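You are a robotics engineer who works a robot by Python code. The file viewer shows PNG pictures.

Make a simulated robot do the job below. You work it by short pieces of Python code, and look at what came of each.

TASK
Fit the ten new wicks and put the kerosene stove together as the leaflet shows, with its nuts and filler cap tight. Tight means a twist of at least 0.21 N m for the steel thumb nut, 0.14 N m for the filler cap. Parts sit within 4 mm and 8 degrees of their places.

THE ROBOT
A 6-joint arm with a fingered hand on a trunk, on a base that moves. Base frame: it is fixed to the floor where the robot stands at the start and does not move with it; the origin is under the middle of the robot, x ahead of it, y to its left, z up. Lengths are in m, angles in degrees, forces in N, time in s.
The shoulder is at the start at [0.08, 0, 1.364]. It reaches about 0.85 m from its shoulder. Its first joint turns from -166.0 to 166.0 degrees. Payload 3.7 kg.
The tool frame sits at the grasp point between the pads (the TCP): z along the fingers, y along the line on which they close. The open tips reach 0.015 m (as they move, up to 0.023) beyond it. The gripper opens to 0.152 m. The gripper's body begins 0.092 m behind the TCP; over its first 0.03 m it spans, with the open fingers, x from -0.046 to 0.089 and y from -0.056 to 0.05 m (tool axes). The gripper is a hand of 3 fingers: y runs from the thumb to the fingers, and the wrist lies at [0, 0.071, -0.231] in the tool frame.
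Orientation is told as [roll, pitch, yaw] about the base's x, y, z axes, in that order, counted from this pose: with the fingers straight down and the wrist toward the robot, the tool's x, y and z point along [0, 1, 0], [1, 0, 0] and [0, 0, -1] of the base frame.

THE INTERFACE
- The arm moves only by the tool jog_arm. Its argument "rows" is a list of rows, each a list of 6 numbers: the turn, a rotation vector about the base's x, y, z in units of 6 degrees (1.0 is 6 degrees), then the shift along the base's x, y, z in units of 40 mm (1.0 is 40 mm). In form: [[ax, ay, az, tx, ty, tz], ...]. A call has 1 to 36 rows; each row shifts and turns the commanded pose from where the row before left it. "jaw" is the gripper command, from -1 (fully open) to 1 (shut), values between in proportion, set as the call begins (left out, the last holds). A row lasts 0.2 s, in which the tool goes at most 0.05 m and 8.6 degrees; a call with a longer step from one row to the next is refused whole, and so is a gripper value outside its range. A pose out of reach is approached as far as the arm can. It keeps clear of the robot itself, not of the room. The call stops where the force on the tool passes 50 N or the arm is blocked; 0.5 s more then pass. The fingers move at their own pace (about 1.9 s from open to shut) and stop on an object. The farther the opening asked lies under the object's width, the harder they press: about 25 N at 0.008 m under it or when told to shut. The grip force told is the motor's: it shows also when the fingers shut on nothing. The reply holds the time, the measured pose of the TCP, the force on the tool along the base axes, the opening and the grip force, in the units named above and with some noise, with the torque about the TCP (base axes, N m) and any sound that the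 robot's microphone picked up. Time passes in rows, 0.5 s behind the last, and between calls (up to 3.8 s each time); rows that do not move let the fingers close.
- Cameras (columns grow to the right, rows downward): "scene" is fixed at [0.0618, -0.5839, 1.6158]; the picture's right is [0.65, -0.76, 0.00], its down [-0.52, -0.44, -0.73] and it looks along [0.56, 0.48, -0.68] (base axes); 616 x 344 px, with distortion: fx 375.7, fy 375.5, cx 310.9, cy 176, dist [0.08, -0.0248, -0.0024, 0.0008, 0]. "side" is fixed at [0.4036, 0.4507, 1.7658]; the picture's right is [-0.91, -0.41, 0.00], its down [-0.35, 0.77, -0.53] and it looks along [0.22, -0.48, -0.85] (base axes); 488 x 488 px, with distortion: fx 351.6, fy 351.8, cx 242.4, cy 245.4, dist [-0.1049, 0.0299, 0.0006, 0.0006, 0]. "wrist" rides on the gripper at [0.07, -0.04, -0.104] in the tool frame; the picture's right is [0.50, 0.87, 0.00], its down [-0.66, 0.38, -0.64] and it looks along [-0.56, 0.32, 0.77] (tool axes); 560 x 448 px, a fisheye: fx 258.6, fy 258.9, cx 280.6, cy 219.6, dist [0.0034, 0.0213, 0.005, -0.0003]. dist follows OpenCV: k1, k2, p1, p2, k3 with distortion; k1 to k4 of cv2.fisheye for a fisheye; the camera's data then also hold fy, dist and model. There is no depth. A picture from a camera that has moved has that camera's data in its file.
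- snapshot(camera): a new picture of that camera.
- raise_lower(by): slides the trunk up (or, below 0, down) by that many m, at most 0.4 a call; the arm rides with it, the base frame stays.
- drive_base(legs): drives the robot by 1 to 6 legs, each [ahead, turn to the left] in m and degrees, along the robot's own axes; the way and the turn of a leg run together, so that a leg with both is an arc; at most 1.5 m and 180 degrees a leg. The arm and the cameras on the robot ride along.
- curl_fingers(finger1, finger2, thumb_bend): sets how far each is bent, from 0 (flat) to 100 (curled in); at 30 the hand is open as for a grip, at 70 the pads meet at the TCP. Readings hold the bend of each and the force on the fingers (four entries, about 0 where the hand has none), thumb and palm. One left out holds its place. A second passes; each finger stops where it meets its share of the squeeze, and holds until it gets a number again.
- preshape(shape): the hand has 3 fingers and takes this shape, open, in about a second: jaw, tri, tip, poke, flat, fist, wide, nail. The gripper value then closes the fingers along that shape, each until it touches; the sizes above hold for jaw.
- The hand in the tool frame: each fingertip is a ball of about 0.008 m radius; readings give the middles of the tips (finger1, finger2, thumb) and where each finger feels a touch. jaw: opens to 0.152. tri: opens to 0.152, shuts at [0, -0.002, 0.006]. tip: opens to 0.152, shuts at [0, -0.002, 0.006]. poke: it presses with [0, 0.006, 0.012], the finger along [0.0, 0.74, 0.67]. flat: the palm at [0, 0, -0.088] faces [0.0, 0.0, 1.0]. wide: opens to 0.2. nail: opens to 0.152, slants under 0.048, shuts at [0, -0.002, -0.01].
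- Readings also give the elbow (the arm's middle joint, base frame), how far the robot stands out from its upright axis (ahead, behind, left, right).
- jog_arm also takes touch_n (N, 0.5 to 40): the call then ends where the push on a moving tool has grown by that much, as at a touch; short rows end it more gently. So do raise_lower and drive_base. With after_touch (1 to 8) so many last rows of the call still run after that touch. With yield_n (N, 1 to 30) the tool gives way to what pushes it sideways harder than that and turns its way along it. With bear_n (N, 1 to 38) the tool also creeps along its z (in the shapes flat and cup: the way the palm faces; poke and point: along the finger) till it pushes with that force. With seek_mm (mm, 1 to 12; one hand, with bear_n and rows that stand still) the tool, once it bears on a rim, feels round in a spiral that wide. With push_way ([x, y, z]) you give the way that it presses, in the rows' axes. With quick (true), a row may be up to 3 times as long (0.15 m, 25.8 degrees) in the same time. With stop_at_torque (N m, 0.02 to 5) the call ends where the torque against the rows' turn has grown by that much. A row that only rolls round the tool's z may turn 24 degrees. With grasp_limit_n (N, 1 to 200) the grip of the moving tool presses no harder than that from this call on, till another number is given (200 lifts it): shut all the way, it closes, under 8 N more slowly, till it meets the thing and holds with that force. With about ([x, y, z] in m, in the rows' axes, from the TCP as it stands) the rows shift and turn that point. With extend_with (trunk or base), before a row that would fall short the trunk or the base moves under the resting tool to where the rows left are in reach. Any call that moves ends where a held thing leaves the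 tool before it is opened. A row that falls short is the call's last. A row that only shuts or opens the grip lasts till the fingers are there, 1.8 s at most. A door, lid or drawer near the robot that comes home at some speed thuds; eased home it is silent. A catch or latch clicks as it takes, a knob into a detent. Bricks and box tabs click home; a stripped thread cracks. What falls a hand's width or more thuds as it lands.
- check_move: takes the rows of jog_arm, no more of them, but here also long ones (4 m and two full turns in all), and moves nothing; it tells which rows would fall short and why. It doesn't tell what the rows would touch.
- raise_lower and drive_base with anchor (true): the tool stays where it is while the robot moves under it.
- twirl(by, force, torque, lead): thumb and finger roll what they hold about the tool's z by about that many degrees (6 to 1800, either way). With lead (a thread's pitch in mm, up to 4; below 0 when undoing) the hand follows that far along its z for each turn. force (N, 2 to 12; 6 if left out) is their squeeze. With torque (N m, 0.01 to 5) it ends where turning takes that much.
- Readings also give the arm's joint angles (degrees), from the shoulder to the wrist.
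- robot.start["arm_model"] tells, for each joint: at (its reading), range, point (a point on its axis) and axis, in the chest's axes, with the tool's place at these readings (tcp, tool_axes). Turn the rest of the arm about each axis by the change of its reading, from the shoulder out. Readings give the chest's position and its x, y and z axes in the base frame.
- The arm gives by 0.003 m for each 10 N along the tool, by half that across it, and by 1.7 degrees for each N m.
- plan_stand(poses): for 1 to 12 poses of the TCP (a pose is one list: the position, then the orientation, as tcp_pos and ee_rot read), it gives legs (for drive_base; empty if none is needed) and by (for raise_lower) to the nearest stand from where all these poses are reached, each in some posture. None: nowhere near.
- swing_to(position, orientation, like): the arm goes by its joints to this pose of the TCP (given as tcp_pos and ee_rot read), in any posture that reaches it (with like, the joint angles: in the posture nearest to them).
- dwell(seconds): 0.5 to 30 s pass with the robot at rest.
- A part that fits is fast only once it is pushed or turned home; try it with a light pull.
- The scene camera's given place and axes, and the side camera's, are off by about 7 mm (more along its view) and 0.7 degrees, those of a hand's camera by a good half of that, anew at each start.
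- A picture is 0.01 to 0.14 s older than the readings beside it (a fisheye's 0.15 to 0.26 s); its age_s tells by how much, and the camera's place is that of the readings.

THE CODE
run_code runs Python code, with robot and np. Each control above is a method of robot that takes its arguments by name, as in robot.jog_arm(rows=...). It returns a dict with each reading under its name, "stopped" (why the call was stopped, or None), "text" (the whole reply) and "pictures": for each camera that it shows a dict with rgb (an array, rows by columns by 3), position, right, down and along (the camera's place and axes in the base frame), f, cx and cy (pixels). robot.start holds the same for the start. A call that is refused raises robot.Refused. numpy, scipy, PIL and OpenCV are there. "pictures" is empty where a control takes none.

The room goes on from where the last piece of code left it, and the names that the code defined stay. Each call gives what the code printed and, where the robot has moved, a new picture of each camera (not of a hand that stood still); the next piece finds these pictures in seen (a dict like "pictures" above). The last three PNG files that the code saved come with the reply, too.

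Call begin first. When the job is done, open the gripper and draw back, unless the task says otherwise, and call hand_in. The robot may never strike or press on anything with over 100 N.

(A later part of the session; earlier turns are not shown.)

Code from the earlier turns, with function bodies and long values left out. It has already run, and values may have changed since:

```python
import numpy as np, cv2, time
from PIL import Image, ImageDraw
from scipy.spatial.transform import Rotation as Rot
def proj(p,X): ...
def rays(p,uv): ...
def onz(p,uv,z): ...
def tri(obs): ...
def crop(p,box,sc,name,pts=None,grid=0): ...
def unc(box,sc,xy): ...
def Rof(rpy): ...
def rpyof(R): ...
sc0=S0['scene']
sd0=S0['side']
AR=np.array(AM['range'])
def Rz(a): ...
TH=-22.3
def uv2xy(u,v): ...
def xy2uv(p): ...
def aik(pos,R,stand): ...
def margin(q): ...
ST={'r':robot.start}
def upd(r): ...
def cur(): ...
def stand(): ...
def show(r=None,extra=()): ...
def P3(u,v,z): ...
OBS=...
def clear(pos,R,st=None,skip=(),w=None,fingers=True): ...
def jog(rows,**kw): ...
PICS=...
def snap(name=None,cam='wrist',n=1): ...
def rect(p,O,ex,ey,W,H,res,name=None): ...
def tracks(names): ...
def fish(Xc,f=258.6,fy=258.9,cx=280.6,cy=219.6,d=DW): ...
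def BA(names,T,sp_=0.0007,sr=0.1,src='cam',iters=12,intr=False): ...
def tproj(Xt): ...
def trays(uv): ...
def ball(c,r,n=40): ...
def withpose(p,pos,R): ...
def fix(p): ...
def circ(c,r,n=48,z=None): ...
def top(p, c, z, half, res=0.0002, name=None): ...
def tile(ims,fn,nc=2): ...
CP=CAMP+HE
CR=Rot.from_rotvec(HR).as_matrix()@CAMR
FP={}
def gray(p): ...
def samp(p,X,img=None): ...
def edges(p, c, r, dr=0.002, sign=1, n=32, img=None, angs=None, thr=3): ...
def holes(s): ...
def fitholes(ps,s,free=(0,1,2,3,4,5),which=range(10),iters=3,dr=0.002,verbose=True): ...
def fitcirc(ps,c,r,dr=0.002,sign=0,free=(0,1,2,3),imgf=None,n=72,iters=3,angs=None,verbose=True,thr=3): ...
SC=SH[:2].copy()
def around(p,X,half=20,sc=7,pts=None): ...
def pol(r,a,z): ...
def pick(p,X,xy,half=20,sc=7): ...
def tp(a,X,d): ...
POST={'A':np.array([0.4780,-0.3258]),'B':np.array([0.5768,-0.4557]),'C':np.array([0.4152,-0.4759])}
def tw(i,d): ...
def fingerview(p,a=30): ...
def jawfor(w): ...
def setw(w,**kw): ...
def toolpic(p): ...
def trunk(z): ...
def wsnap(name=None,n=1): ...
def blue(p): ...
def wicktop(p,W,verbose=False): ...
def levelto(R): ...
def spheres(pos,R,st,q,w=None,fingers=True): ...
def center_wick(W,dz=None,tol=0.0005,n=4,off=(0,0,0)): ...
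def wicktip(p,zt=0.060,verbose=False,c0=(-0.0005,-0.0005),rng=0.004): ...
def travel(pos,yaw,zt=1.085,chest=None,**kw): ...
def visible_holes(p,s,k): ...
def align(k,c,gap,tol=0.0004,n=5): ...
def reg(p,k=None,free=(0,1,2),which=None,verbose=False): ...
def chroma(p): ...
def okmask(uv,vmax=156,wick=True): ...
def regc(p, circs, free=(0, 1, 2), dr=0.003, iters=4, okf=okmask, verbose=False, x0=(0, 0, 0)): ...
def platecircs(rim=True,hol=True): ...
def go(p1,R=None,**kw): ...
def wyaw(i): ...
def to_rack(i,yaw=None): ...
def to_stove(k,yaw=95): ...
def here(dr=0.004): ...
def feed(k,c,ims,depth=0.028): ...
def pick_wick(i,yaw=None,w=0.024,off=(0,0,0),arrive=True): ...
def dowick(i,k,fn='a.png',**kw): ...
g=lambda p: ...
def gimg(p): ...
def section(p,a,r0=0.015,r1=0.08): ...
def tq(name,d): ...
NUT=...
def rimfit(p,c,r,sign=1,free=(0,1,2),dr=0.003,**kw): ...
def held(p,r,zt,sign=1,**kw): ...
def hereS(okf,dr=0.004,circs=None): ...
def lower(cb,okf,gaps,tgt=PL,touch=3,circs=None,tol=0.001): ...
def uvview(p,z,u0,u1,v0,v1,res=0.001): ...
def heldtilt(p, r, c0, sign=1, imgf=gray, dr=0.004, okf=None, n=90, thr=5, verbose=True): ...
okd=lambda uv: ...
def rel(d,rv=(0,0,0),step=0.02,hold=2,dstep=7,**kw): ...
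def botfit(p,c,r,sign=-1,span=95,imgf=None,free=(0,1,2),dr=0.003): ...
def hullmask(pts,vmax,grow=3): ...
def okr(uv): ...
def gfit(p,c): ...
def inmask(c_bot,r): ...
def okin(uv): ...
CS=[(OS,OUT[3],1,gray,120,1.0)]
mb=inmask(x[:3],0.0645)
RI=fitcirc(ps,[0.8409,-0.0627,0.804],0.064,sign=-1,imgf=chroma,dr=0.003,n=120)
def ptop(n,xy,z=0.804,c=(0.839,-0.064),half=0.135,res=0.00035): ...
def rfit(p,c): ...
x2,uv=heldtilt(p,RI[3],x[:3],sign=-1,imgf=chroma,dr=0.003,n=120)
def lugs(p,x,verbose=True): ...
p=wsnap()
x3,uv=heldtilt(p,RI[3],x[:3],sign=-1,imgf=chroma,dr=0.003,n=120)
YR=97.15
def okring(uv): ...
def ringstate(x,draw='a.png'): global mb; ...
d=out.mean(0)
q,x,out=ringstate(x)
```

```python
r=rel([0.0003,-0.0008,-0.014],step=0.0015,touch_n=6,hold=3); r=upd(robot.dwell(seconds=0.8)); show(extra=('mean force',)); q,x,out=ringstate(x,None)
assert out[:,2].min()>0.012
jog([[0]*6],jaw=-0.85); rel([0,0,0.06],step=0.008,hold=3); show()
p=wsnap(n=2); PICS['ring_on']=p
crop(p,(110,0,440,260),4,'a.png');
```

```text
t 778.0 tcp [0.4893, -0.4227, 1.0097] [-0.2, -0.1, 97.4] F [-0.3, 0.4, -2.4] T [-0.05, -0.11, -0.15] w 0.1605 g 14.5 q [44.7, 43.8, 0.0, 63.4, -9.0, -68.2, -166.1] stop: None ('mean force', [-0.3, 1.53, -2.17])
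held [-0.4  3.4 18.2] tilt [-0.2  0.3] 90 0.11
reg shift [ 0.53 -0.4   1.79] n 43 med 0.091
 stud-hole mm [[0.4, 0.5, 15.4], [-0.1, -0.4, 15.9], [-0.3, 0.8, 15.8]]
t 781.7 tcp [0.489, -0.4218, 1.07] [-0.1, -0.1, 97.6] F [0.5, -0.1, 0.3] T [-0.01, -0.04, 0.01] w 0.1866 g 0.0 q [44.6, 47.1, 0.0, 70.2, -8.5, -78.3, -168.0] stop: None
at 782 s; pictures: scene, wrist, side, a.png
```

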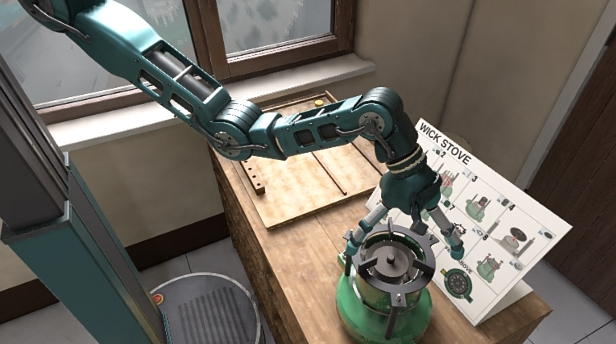

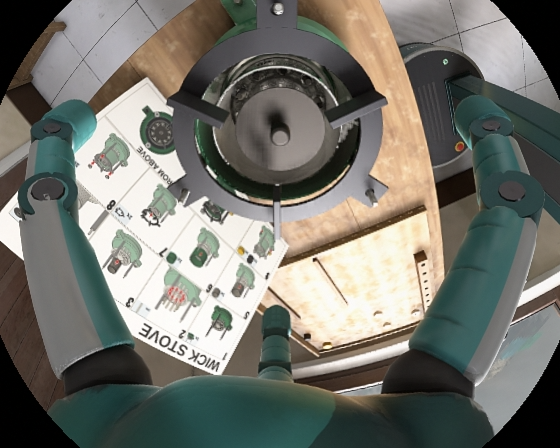

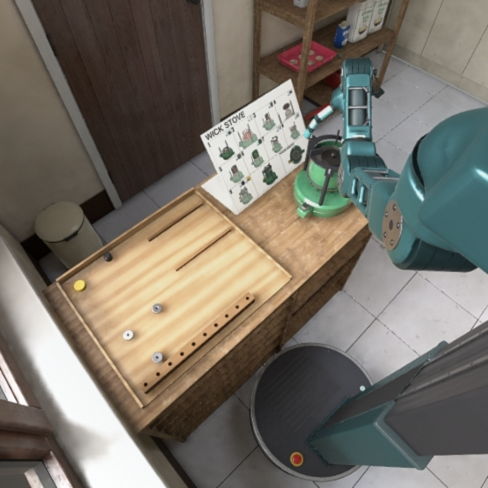

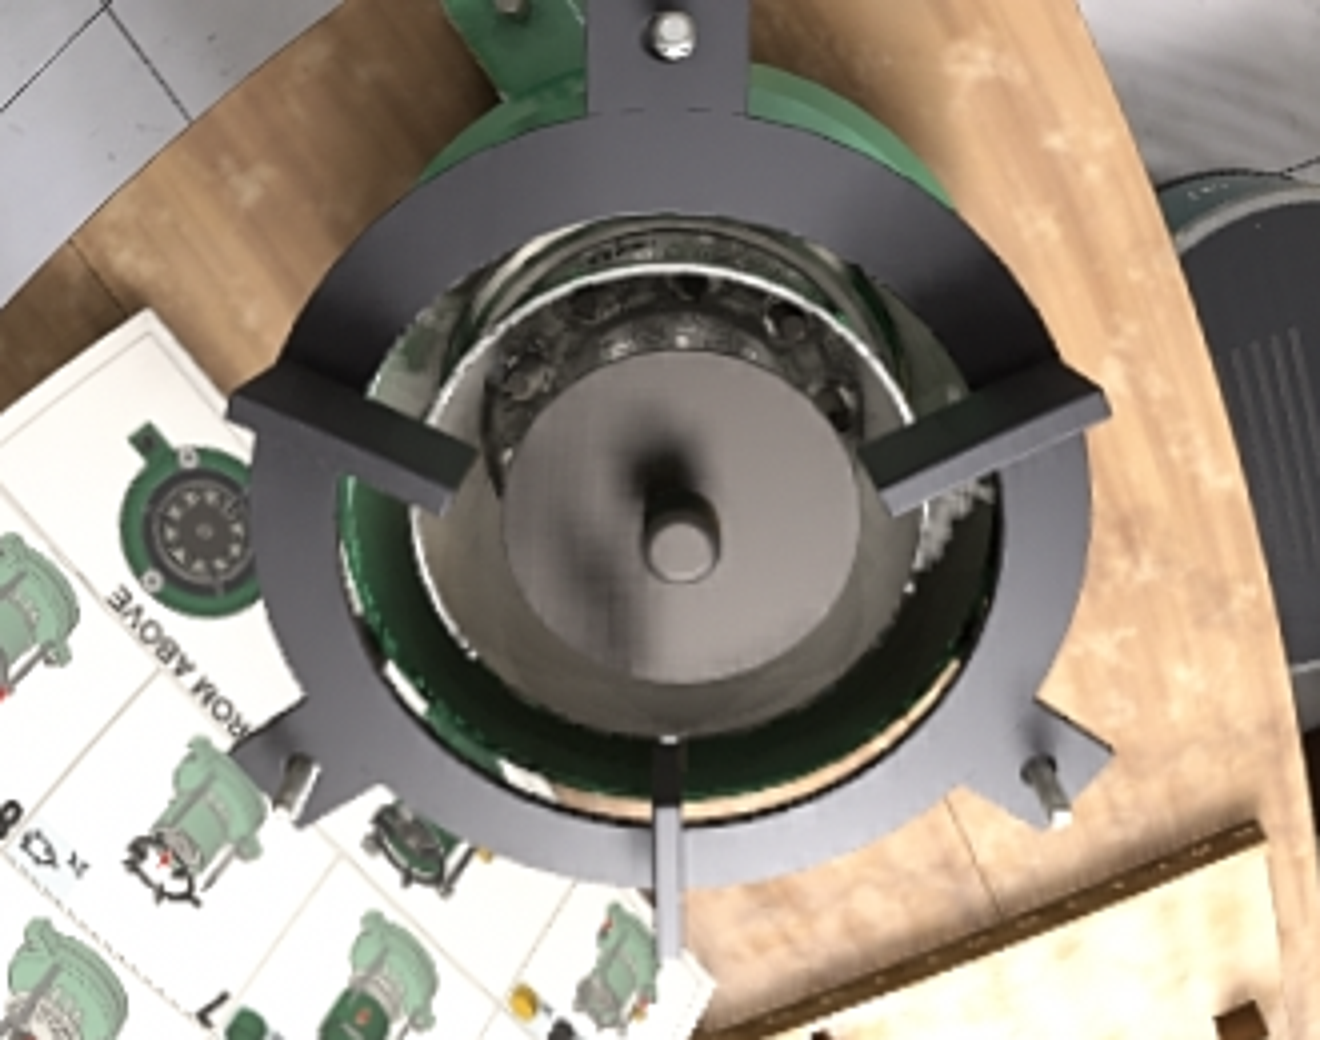

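```python
OBS['ring2']=(SC[0],SC[1],0.083,0.991)
for a in (37.15,157.15,277.15):
    for r_ in (0.045,0.06,0.075): OBS['fin%d_%d'%(a,r_*1000)]=(*pol(r_,a,0)[:2],0.006,1.016)
def vz(p,uv):
    v=rays(p,uv)[0]@Rz(TH); o=p['position']@Rz(TH); return o[1:],v[1:]
def meet(a,b):
    t=np.linalg.solve(np.c_[a[1],-b[1]],b[0]-a[0]); return a[0]+a[1]*t[0]
print('sill top edge',meet(vz(sc0,(200,108)),vz(sd0,(92,362))),meet(vz(sc0,(10,157)),vz(sd0,(150,445))))
print('wall foot',xy2uv(onz(sc0,(180,250),0)[0]),xy2uv(onz(sc0,(10,304),0)[0]),xy2uv(onz(FP['m4'],(400,262),0)[0]))
def vview(p,v,u0=0.0,u1=1.0,z0=0.0,z1=1.2,res=0.0015):
    im=Image.fromarray(rect(p,P3(u0,v,z1),P3(1,0,0),[0,0,-1],u1-u0,z1-z0,res)); d=ImageDraw.Draw(im)
    for z in np.arange(0,z1,0.1): d.line([(0,(z1-z)/res),(20,(z1-z)/res)],fill=(255,0,0)); d.text((22,(z1-z)/res-5),'%.1f'%z,fill=(255,0,0))
    return im
tile([vview(sc0,0.76),vview(FP['m6'],0.76),vview(FP['t0'],0.76)],'a.png',3)
tile([uvview(FP['m4'],0.0,0.0,0.45,0.6,1.0,0.001),uvview(sc0,0.0,0.0,0.45,0.6,1.0,0.001)],'b.png')
for u,v in ((0.148,0.42),(0.148,0.46)):
  x,y=uv2xy(u,v)
  for nm,P in (('knob',[1.0382,0.1206,0.805]),('cap',[1.0601,0.2416,0.804])):
    sh=np.array([x,y])+Rz(TH)[:2,0]*0.08; hd=np.degrees(np.arctan2(P[1]-sh[1],P[0]-sh[0]))
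    for psi in (150,160):
        out=[]
        for t in (4,6,7,8,10):
            R=Rot.from_rotvec(Rz(hd)@[0,-t,0],degrees=True).as_matrix()@Rof([0,0,hd+psi]); q=aik(P,R,[x,y,TH,1.04]); out.append((t,None if q is None else (round(q[3]),round(margin(q)))))
        print(u,v,nm,round(hd),psi,out)
```

```text
sill top edge [0.7084 0.864 ] [0.7137 0.8462]
wall foot [0.2091 0.8396] [-0.52   0.891] [-0.5387  1.3279]
0.148 0.42 knob -15 150 [(4, None), (6, None), (7, (24, 22)), (8, (30, 28)), (10, (38, 28))]
0.148 0.42 knob -15 160 [(4, None), (6, (28, 17)), (7, (33, 17)), (8, (37, 16)), (10, (43, 16))]
0.148 0.42 cap -5 150 [(4, None), (6, None), (7, (24, 22)), (8, (30, 28)), (10, (38, 28))]
0.148 0.42 cap -5 160 [(4, None), (6, (27, 17)), (7, (32, 17)), (8, (36, 16)), (10, (43, 16))]
0.148 0.46 knob -19 150 [(4, None), (6, (24, 22)), (7, (30, 28)), (8, (35, 28)), (10, (42, 27))]
0.148 0.46 knob -19 160 [(4, (18, 16)), (6, (33, 16)), (7, (37, 16)), (8, (40, 16)), (10, (46, 16))]
0.148 0.46 cap -8 150 [(4, (22, 20)), (6, (34, 27)), (7, (38, 27)), (8, (41, 27)), (10, (46, 26))]
0.148 0.46 cap -8 160 [(4, (31, 16)), (6, (39, 15)), (7, (42, 15)), (8, (45, 15)), (10, (50, 15))]
at 782 s; pictures: b.png
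```

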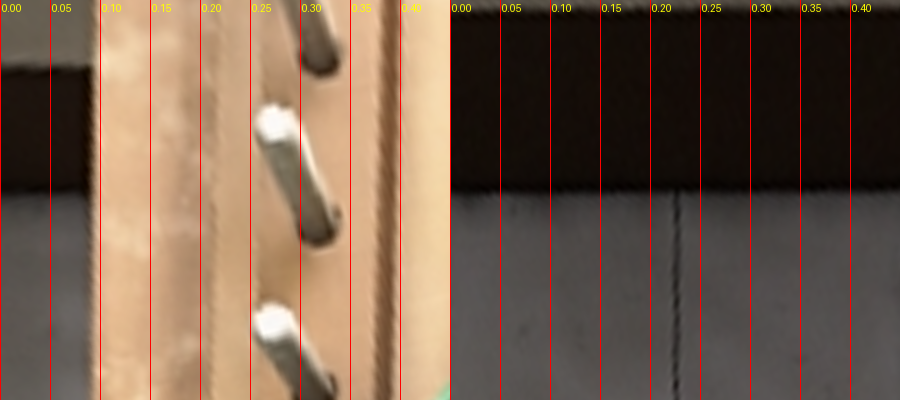

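```python
go([0.52,-0.39,1.11],[0,0,88],minc=0.0); r=upd(robot.preshape(shape='tip')); setw(0.06)
go([0.55,-0.33,1.12],[0,0,88]); show()
def drive_to(u,v,ang=58,ulast=0.122):
    st=stand(); u0,v0=xy2uv(st); h=st[2]-TH; s=np.sign(v-v0); L=abs(v-v0)/np.sin(np.radians(ang)); back=u0-(ulast-L*np.cos(np.radians(ang)))
    legs=[[-float(back),0],[0,float(s*ang-h)],[float(L),0],[0,float(-s*ang)]]; print(legs)
    r=upd(robot.drive_base(legs=legs)); print(r['stopped'],xy2uv(stand()),stand())
drive_to(0.148,0.44)
```

```text
t 787.3 tcp [0.5506, -0.333, 1.1202] [0.0, -0.1, 88.0] F [0.4, -0.4, 0.5] T [0.03, 0.02, 0.01] w 0.0598 g 0.1 q [32.3, 43.6, 0.0, 89.9, -22.0, -98.6, -154.9] stop: None
[[-0.14313476296046954, 0], [0, 60.18900421498794], [0.23663325655822792, 0], [0, -58.0]]
None [0.1162 0.445 ] [0.2764, 0.3676, np.float64(-23.378398625169897), 1.4192]
at 795 s; pictures: scene, wrist, side
```

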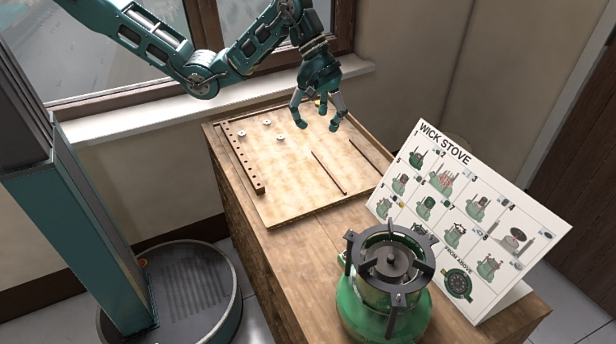

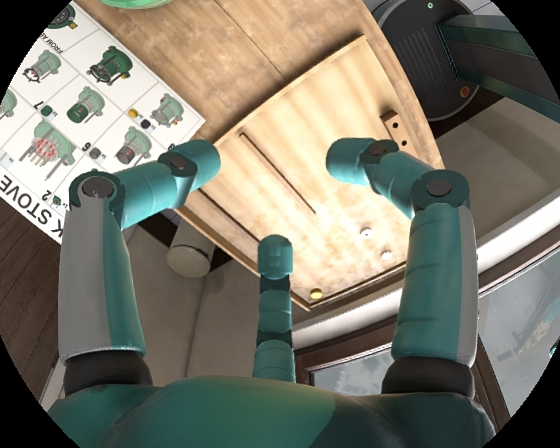

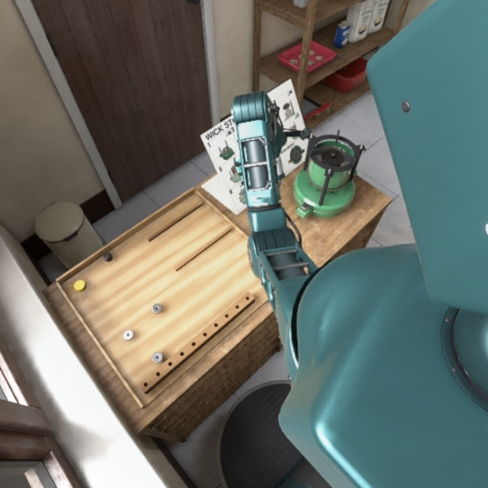

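```python
r=upd(robot.drive_base(legs=[[0.033,0]])); print(r['stopped'],xy2uv(stand()),stand())
def heading(P):
    st=stand(); sh=np.array(st[:2])+Rz(st[2])[:2,0]*0.08; return np.degrees(np.arctan2(P[1]-sh[1],P[0]-sh[0]))
def leanR(P,psi,t):
    hd=heading(P); return Rot.from_rotvec(Rz(hd)@[0,-t,0],degrees=True).as_matrix()@Rof([0,0,hd+psi])
P=np.array([0.95,0.16,1.12]); go([0.86,0.02,1.12],[0,0,112]); go(P,leanR(P,150,0)); trunk(1.24); show()
P=np.array([0.99,0.18,1.06]); go(P,leanR(P,155,4)); trunk(1.07); show(); print(ST['r']['stands out'])
setw(0.06)
for nm,P in (('k0',[1.02,0.17,0.89]),('k1',[1.0382,0.1206,0.86]),('k2',[1.0601,0.2416,0.86])):
    go(P,leanR(P,158,7),step=0.02); PICS[nm]=wsnap(n=2); show()
tile([crop(PICS['k%d'%i],(120,40,440,300),2.5,None) for i in range(3)],'a.png',2)
```

```text
None [0.1502 0.4447] [0.3077, 0.3544, np.float64(-23.434826303597223), 1.4181]
t 804.3 tcp [0.9503, 0.1605, 0.9436] [-0.1, 0.1, 134.3] F [0.0, -0.3, -0.6] T [-0.01, 0.03, 0.03] w 0.0599 g 0.1 q [-11.2, 52.8, 0.0, 69.8, -20.7, -87.7, -152.2] stop: None
t 808.3 tcp [0.9883, 0.1783, 0.8887] [-1.7, 3.5, 141.4] F [-0.6, 0.4, -0.2] T [0.02, 0.01, 0.03] w 0.0599 g 0.1 q [-13.3, 66.3, 0.0, 64.9, -17.9, -90.8, -157.9] stop: None
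[0.77, 0.268, 0.304, 0.304]
t 809.6 tcp [1.0183, 0.1704, 0.8875] [-2.6, 6.2, 144.5] F [1.5, 0.3, 0.4] T [-0.02, -0.01, 0.02] w 0.0599 g 0.1 q [-12.7, 69.3, 0.0, 56.7, -15.9, -82.2, -158.5] stop: None
t 811.1 tcp [1.0394, 0.1191, 0.8605] [-2.8, 6.4, 140.8] F [-0.3, -0.2, -0.2] T [-0.01, -0.01, 0.01] w 0.0599 g 0.0 q [-8.8, 75.6, 0.0, 35.3, -16.9, -67.3, -154.3] stop: None
t 813.2 tcp [1.0604, 0.2426, 0.8601] [-2.5, 6.9, 150.9] F [0.0, 0.2, 0.2] T [0.0, 0.02, -0.02] w 0.0599 g 0.1 q [-19.5, 73.3, 0.0, 40.1, -17.5, -69.5, -154.5] stop: None
at 813 s; pictures: scene, wrist, side, a.png
```

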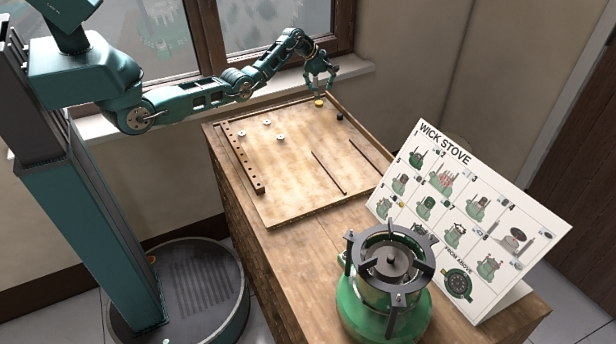

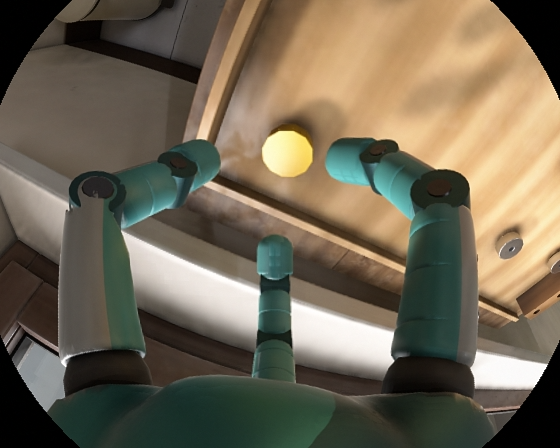

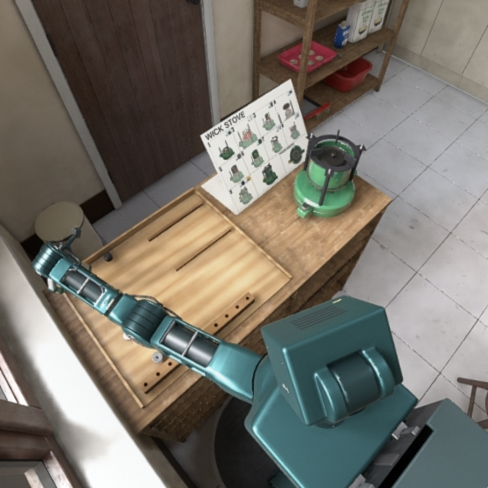

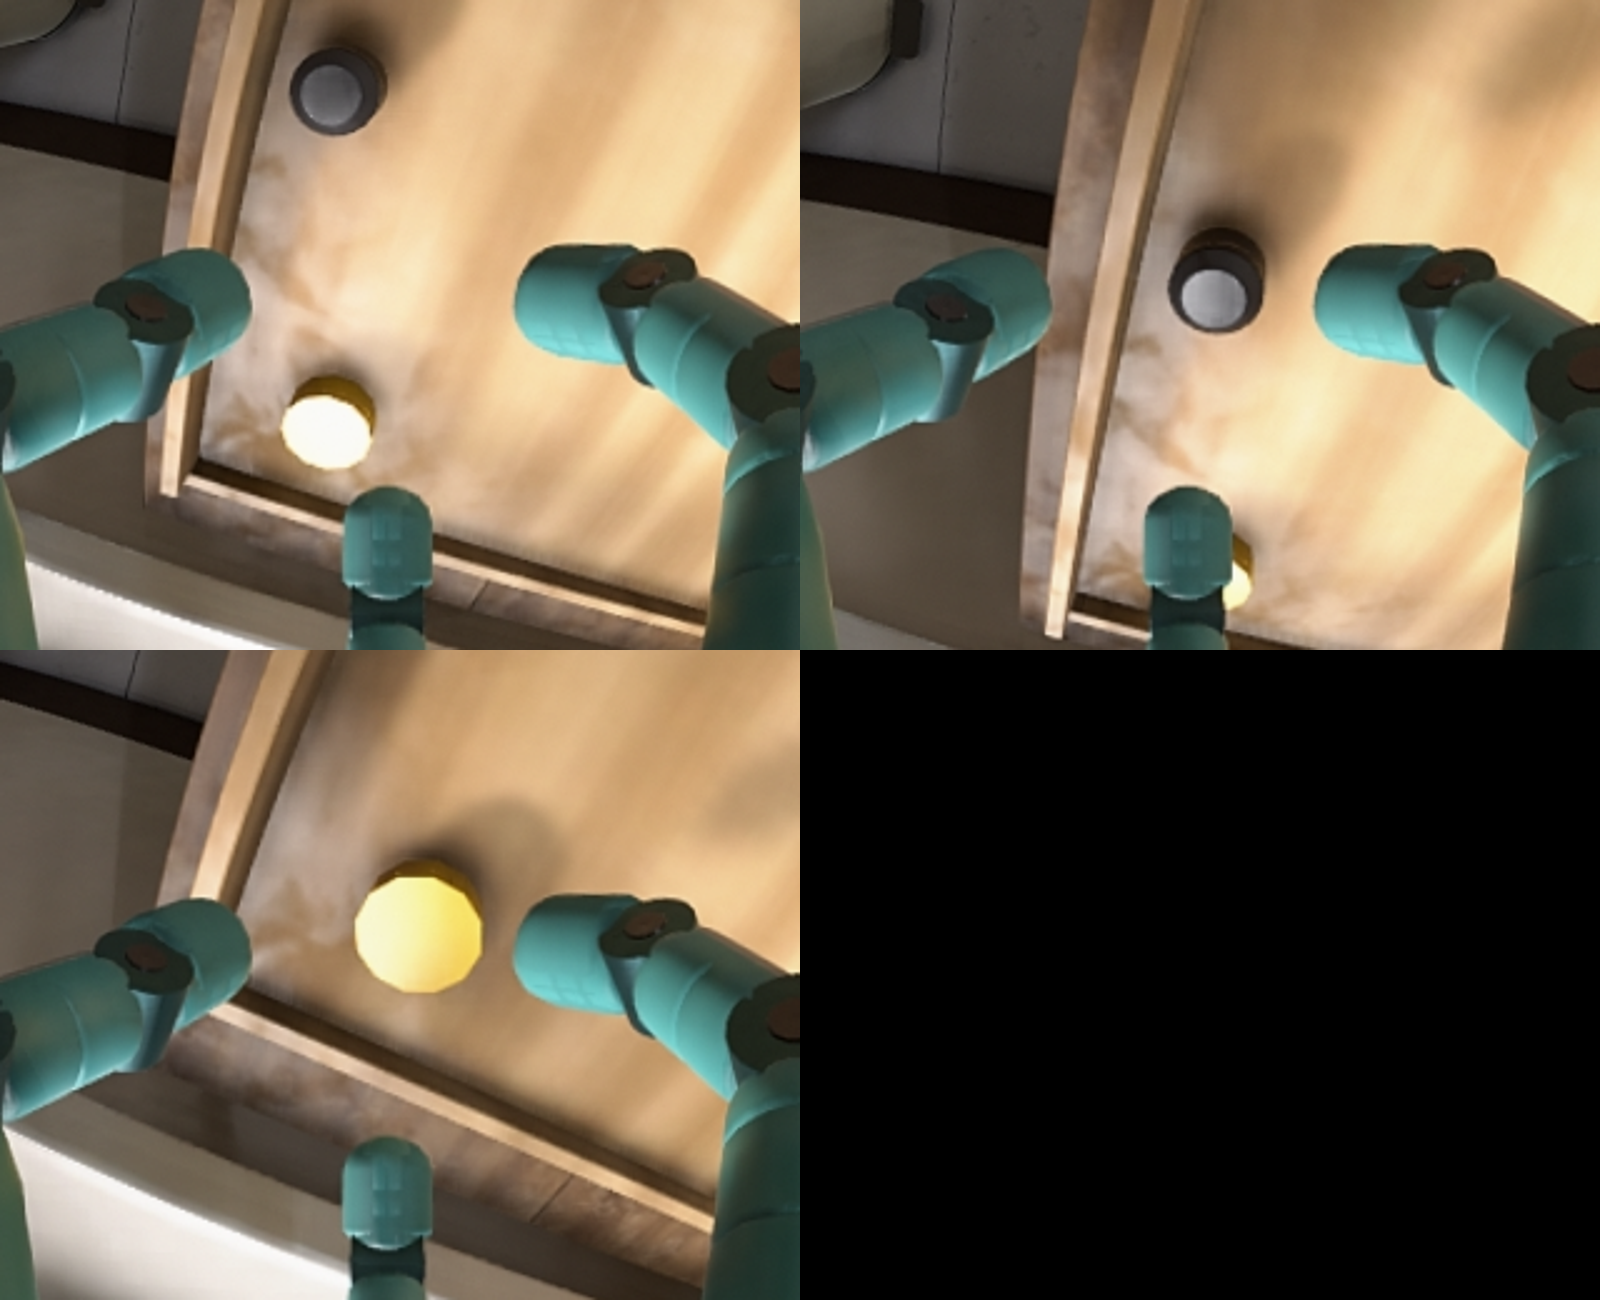

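```python
def tk(name,d):
    Y,e=tri([(PICS[n],unc((120,40),2.5,np.array(xy)%[800,650]) if n[0]=='k' else unc((40,0),2.2,np.array(xy)%[792,660])) for n,xy in d.items()]); print(name,Y,e,xy2uv(Y)); return Y
KN=tk('knob',dict(k0=(331,96),k1=(1214,298),d0=(331,519),d1=(1066,297)))
CAP=tk('cap',dict(k0=(328,431),k2=(419,934),d0=(389,639),d1=(1107,497)))
tk('wall corner top',dict(k0=(170,495),k1=(1054,637),d1=(1014,546)))
tk('floor corner',dict(k0=(199,458),k1=(1072,594),d1=(1031,521)))
tile([top(PICS['k2'],CAP,CAP[2],0.025,0.0001),top(PICS['k2'],CAP,0.7895,0.025,0.0001),top(PICS['k1'],KN,KN[2],0.025,0.0001),top(PICS['k1'],KN,0.7895,0.025,0.0001),top(PICS['k0'],KN,KN[2],0.025,0.0001),top(PICS['d1'],KN,0.7895,0.025,0.0001)],'a.png',3)
```

```text
knob [1.039  0.1228 0.8062] [0.87, 2.97, 1.3, 0.87] [0.9147 0.5079]
cap [1.0604 0.2445 0.7996] [1.4, 1.35, 1.29, 0.23] [0.8883 0.6286]
wall corner top [1.1239 0.2591 0.8224] [0.67, 0.77, 0.61] [0.9415 0.6662]
floor corner [1.1225 0.2614 0.7972] [1.61, 1.35, 0.21] [0.9393 0.6677]
at 813 s; pictures: a.png
```

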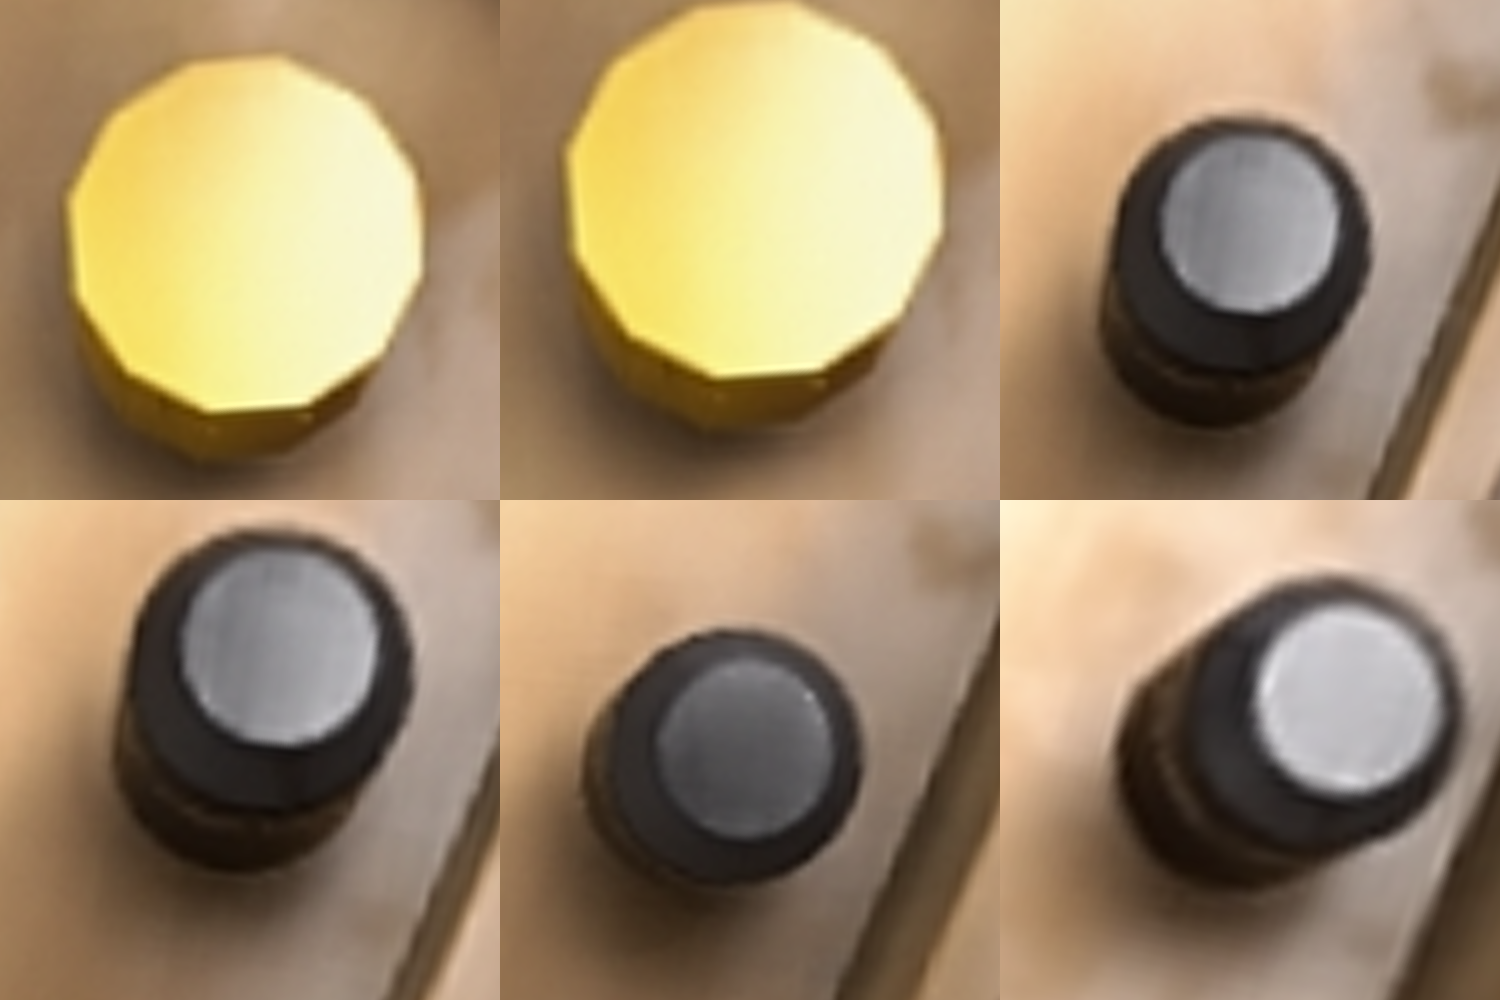

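```python
import glob
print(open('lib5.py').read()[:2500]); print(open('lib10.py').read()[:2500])
p=wsnap('c0',n=2); Image.fromarray(p['rgb']).resize((1120,896),Image.BICUBIC).save('a.png')
s=snap(cam='scene'); Image.fromarray(s['rgb']).resize((1232,688),Image.BICUBIC).save('b.png')
s=snap(cam='side'); Image.fromarray(s['rgb']).resize((976,976),Image.BICUBIC).save('c.png')
show(extra=('fingertips',)); print(CAP,KN,NUT); print(ST['r'].keys())
```

```text
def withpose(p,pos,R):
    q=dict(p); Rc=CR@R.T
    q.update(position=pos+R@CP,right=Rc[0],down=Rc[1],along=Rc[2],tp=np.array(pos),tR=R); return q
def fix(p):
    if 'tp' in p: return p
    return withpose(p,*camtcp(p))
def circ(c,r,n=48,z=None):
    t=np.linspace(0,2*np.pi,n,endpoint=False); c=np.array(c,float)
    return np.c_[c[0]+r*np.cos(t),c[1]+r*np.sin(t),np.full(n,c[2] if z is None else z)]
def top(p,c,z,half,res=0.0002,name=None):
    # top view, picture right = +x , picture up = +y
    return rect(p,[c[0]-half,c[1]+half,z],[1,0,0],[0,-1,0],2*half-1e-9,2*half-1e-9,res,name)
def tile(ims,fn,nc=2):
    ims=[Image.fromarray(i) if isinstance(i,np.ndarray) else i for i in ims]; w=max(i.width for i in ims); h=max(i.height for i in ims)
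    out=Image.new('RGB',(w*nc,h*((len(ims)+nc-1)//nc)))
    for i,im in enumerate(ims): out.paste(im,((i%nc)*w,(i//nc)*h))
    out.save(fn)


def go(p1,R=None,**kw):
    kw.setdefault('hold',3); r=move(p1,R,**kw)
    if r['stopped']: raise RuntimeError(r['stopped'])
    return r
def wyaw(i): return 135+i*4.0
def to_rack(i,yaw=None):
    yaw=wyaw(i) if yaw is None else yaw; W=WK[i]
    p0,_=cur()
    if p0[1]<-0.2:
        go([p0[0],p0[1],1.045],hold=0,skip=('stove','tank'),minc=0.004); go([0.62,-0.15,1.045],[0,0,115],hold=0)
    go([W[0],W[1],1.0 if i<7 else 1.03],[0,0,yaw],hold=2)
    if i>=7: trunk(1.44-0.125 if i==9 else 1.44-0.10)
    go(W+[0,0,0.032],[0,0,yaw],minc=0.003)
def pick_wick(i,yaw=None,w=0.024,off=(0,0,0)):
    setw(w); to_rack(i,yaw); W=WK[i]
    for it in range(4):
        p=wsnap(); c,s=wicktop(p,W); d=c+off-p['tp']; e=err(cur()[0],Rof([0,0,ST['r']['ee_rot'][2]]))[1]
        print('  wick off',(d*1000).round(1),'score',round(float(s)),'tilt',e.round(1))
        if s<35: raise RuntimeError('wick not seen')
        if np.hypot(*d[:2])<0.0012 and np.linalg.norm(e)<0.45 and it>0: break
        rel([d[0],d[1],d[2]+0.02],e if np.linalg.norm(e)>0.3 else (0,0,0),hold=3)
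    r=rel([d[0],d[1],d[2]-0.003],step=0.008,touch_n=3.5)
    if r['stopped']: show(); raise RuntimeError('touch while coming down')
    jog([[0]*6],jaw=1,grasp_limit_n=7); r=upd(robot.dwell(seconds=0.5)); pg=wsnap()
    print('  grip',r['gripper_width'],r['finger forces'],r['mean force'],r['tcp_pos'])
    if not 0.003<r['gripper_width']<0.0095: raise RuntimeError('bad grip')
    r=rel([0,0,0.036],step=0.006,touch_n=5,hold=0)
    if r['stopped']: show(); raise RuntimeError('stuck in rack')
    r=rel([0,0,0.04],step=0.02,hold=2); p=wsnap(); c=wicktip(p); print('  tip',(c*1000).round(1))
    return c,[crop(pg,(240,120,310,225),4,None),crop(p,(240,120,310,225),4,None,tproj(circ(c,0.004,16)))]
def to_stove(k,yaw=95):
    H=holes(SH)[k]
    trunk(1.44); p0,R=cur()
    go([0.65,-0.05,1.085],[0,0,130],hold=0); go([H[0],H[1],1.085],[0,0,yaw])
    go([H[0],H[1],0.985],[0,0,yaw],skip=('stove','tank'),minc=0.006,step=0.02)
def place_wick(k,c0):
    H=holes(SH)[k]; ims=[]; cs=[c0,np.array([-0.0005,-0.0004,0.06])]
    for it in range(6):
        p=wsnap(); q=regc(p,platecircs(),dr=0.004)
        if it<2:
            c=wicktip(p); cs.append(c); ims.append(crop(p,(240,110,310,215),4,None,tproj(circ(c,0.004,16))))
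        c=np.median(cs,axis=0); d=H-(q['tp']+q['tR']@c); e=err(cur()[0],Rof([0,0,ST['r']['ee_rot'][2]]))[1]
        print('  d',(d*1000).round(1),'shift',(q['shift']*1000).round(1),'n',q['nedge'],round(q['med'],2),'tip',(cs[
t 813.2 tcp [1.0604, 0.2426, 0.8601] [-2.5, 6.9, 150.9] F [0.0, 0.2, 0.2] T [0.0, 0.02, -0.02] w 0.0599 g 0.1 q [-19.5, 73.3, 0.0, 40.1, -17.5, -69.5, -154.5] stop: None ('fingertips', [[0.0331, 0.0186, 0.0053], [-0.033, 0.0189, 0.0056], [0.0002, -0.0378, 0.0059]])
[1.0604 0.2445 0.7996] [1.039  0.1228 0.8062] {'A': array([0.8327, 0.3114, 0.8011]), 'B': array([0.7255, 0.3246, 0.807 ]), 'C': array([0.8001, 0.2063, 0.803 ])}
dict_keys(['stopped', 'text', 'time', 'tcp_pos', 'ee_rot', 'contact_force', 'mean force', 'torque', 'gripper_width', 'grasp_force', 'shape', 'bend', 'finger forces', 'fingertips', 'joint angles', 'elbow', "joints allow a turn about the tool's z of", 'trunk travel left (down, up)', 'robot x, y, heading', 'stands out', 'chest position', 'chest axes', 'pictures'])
at 813 s; pictures: a.png, b.png, c.png
```

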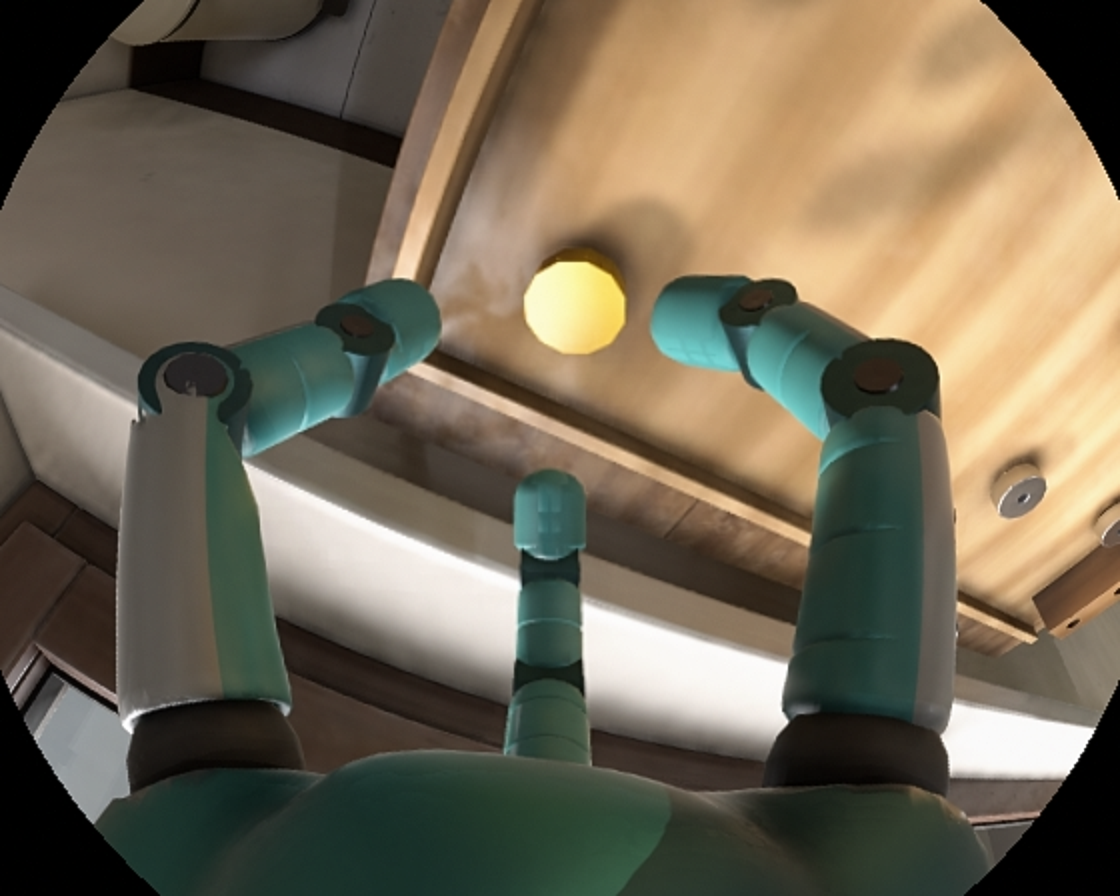

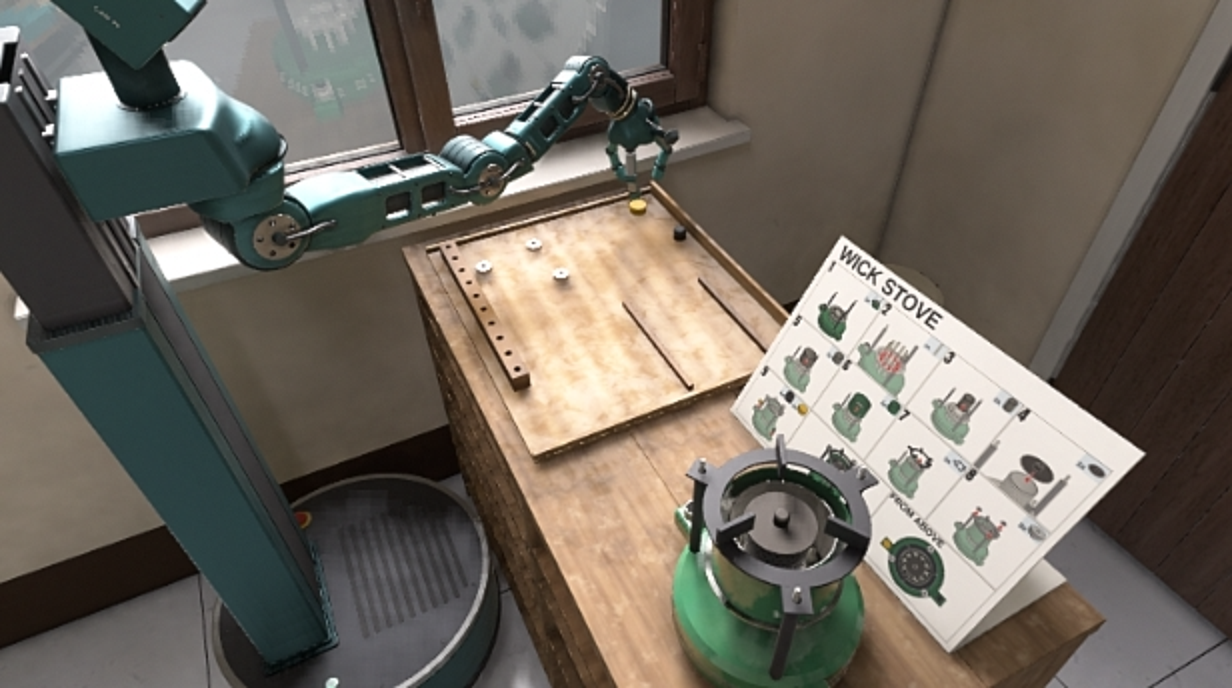

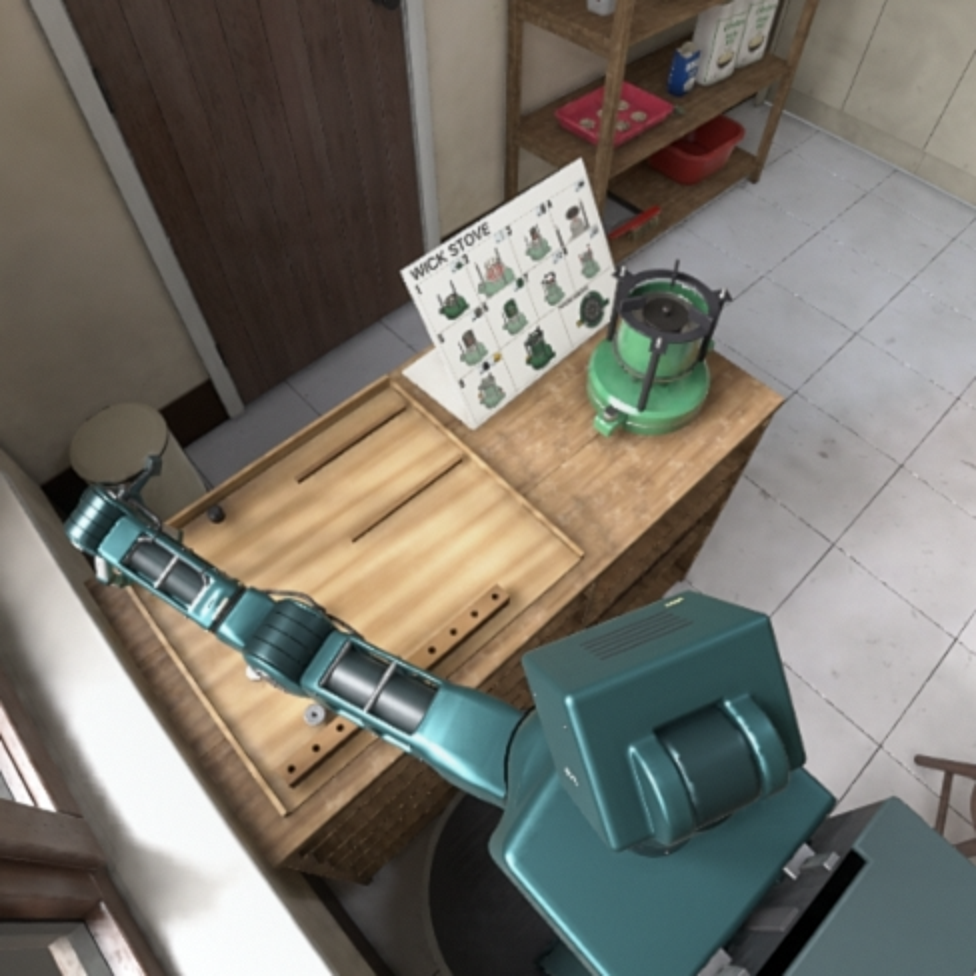

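```python
p=PICS['c0']
def yel(p):
    a=p['rgb'].astype(np.float32); return a[...,1]
s=fitcirc([p],CAP,0.0165,dr=0.003,sign=-1,free=(0,1,3),imgf=yel)
ps=[PICS[k] for k in ('k0','k1','k2','c0')]
for q in ps: print(q['tp'].round(3),proj(q,CAP).round(0))
s=fitcirc(ps,CAP,0.0165,dr=0.003,sign=-1,imgf=yel)
ims=[]
for q in ps:
    u,v=proj(q,s[:3])[0].astype(int); ims.append(crop(q,(u-40,v-40,u+40,v+40),6,None,np.vstack([proj(q,circ(s[:3],s[3],24)),proj(q,circ(s[:3],s[3],24,z=0.7895))])))
tile(ims,'a.png')
st=stand(); print(AR)
for cz in (0.98,1.0,1.02,1.04,1.07):
  for psi in (150,160,165):
    out=[]
    for t in (0,1,2,3,4,5,6):
        P=np.r_[CAP[:2],0.804]; R=leanR(P,psi,t); m,c,k,q=clear(P,R,[st[0],st[1],st[2],cz],skip=('table',),w=0.04)
        out.append('%d:%.0f/%s'%(t,m,'-' if q is None else int(q[3])))
    print(cz,psi,out,round(c,3),k)
print(ST['r']['trunk travel left (down, up)'],ST['r']['stands out'])
```

```text
circ [1.0599 0.246  0.7996 0.0176] n 72 med 0.146
[1.018 0.171 0.887] [[250. 211.]]
[1.039 0.12  0.862] [[282. 269.]]
[1.062 0.243 0.859] [[286. 152.]]
[1.062 0.243 0.859] [[286. 152.]]
circ [1.0595 0.2442 0.8036 0.0172] n 251 med 0.199
[[-164.  164.]
 [ -66.  124.]
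 [   0.    0.]
 [   2.  147.]
 [-164.  164.]
 [-115.   55.]
 [-172.  172.]]
0.98 150 ['0:-99/-', '1:-99/-', '2:-99/-', '3:-99/-', '4:-99/-', '5:18/20', '6:26/28'] 0.035 rack:3
0.98 160 ['0:-99/-', '1:-99/-', '2:-99/-', '3:-99/-', '4:15/24', '5:15/30', '6:14/35'] 0.02 rack:3
0.98 165 ['0:-99/-', '1:-99/-', '2:-99/-', '3:10/19', '4:9/28', '5:9/33', '6:9/37'] 0.016 rack:3
1.0 150 ['0:-99/-', '1:-99/-', '2:-99/-', '3:-99/-', '4:-99/-', '5:22/23', '6:27/30'] 0.039 sill:22
1.0 160 ['0:-99/-', '1:-99/-', '2:-99/-', '3:13/15', '4:16/26', '5:15/32', '6:15/36'] 0.026 rack:4
1.0 165 ['0:-99/-', '1:-99/-', '2:-99/-', '3:10/23', '4:9/29', '5:9/34', '6:9/38'] 0.022 rack:4
1.02 150 ['0:-99/-', '1:-99/-', '2:-99/-', '3:-99/-', '4:-99/-', '5:23/24', '6:27/30'] 0.039 sill:22
1.02 160 ['0:-99/-', '1:-99/-', '2:-99/-', '3:17/19', '4:16/27', '5:15/33', '6:15/37'] 0.033 rack:4
1.02 165 ['0:-99/-', '1:-99/-', '2:-99/-', '3:10/24', '4:10/30', '5:9/35', '6:9/38'] 0.028 rack:4
1.04 150 ['0:-99/-', '1:-99/-', '2:-99/-', '3:-99/-', '4:-99/-', '5:23/24', '6:28/30'] 0.039 sill:22
1.04 160 ['0:-99/-', '1:-99/-', '2:-99/-', '3:17/19', '4:17/27', '5:16/32', '6:16/36'] 0.041 rack:4
1.04 165 ['0:-99/-', '1:-99/-', '2:-99/-', '3:11/24', '4:10/30', '5:10/35', '6:10/38'] 0.036 rack:4
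1.07 150 ['0:-99/-', '1:-99/-', '2:-99/-', '3:-99/-', '4:-99/-', '5:20/21', '6:27/28'] 0.039 sill:22
1.07 160 ['0:-99/-', '1:-99/-', '2:-99/-', '3:-99/-', '4:18/25', '5:17/31', '6:17/35'] 0.042 sill:22
1.07 165 ['0:-99/-', '1:-99/-', '2:-99/-', '3:12/21', '4:11/29', '5:11/33', '6:11/37'] 0.044 sill:22
[-0.431, 0.409] [0.808, 0.268, 0.304, 0.304]
at 813 s; pictures: a.png
```

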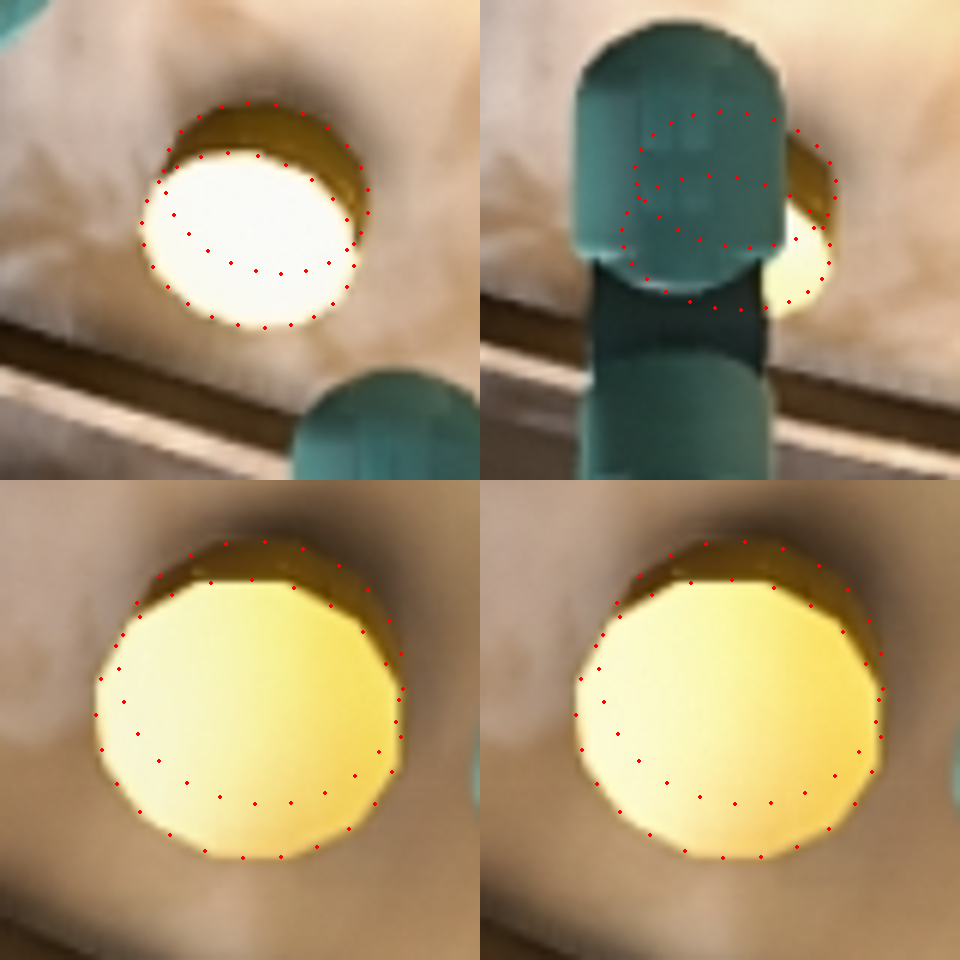

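```python
CAP=s[:3].copy(); CAPR=s[3]
setw(0.046)
R=leanR(np.r_[CAP[:2],0.804],163,4.5)
G=np.array([CAP[0],CAP[1],0.800]); Pg=G-R@[0.0003,0.0008,0.006]
print(Pg,rpyof(R))
go(Pg+[0,0,0.026],R,skip=('table',),step=0.015)
show(extra=('fingertips',))
p=wsnap('c1',n=2)
s1=fitcirc([p],CAP,CAPR,dr=0.003,sign=-1,free=(0,1),imgf=yel)
tips=np.array(ST['r']['fingertips'])@p['tR'].T+p['tp']; print(tips,[xy2uv(t) for t in tips])
pts=np.vstack([circ([t[0],t[1],0.7985],0.008,16) for t in tips])
crop(p,(170,70,390,290),4.5,'a.png',proj(p,pts))
```

```text
[1.0599 0.2442 0.806 ] [ -1.3182   4.303  156.2937]
t 815.6 tcp [1.0606, 0.2433, 0.8317] [-1.6, 4.2, 156.0] F [-0.8, -0.4, -0.2] T [-0.01, -0.02, -0.01] w 0.0449 g 0.0 q [-18.8, 74.8, 0.0, 31.5, -13.5, -64.0, -158.9] stop: None ('fingertips', [[0.0267, 0.0153, 0.0058], [-0.0268, 0.0163, 0.0063], [-0.0004, -0.0305, 0.0054]])
circ [1.0604 0.2441 0.8036 0.0172] n 72 med 0.12
[[1.0379 0.2255 0.8244]
 [1.0587 0.2748 0.8255]
 [1.0906 0.2317 0.829 ]] [array([0.8747, 0.6025]), array([0.8753, 0.656 ]), array([0.9211, 0.6282])]
at 816 s; pictures: scene, wrist, side, a.png
```

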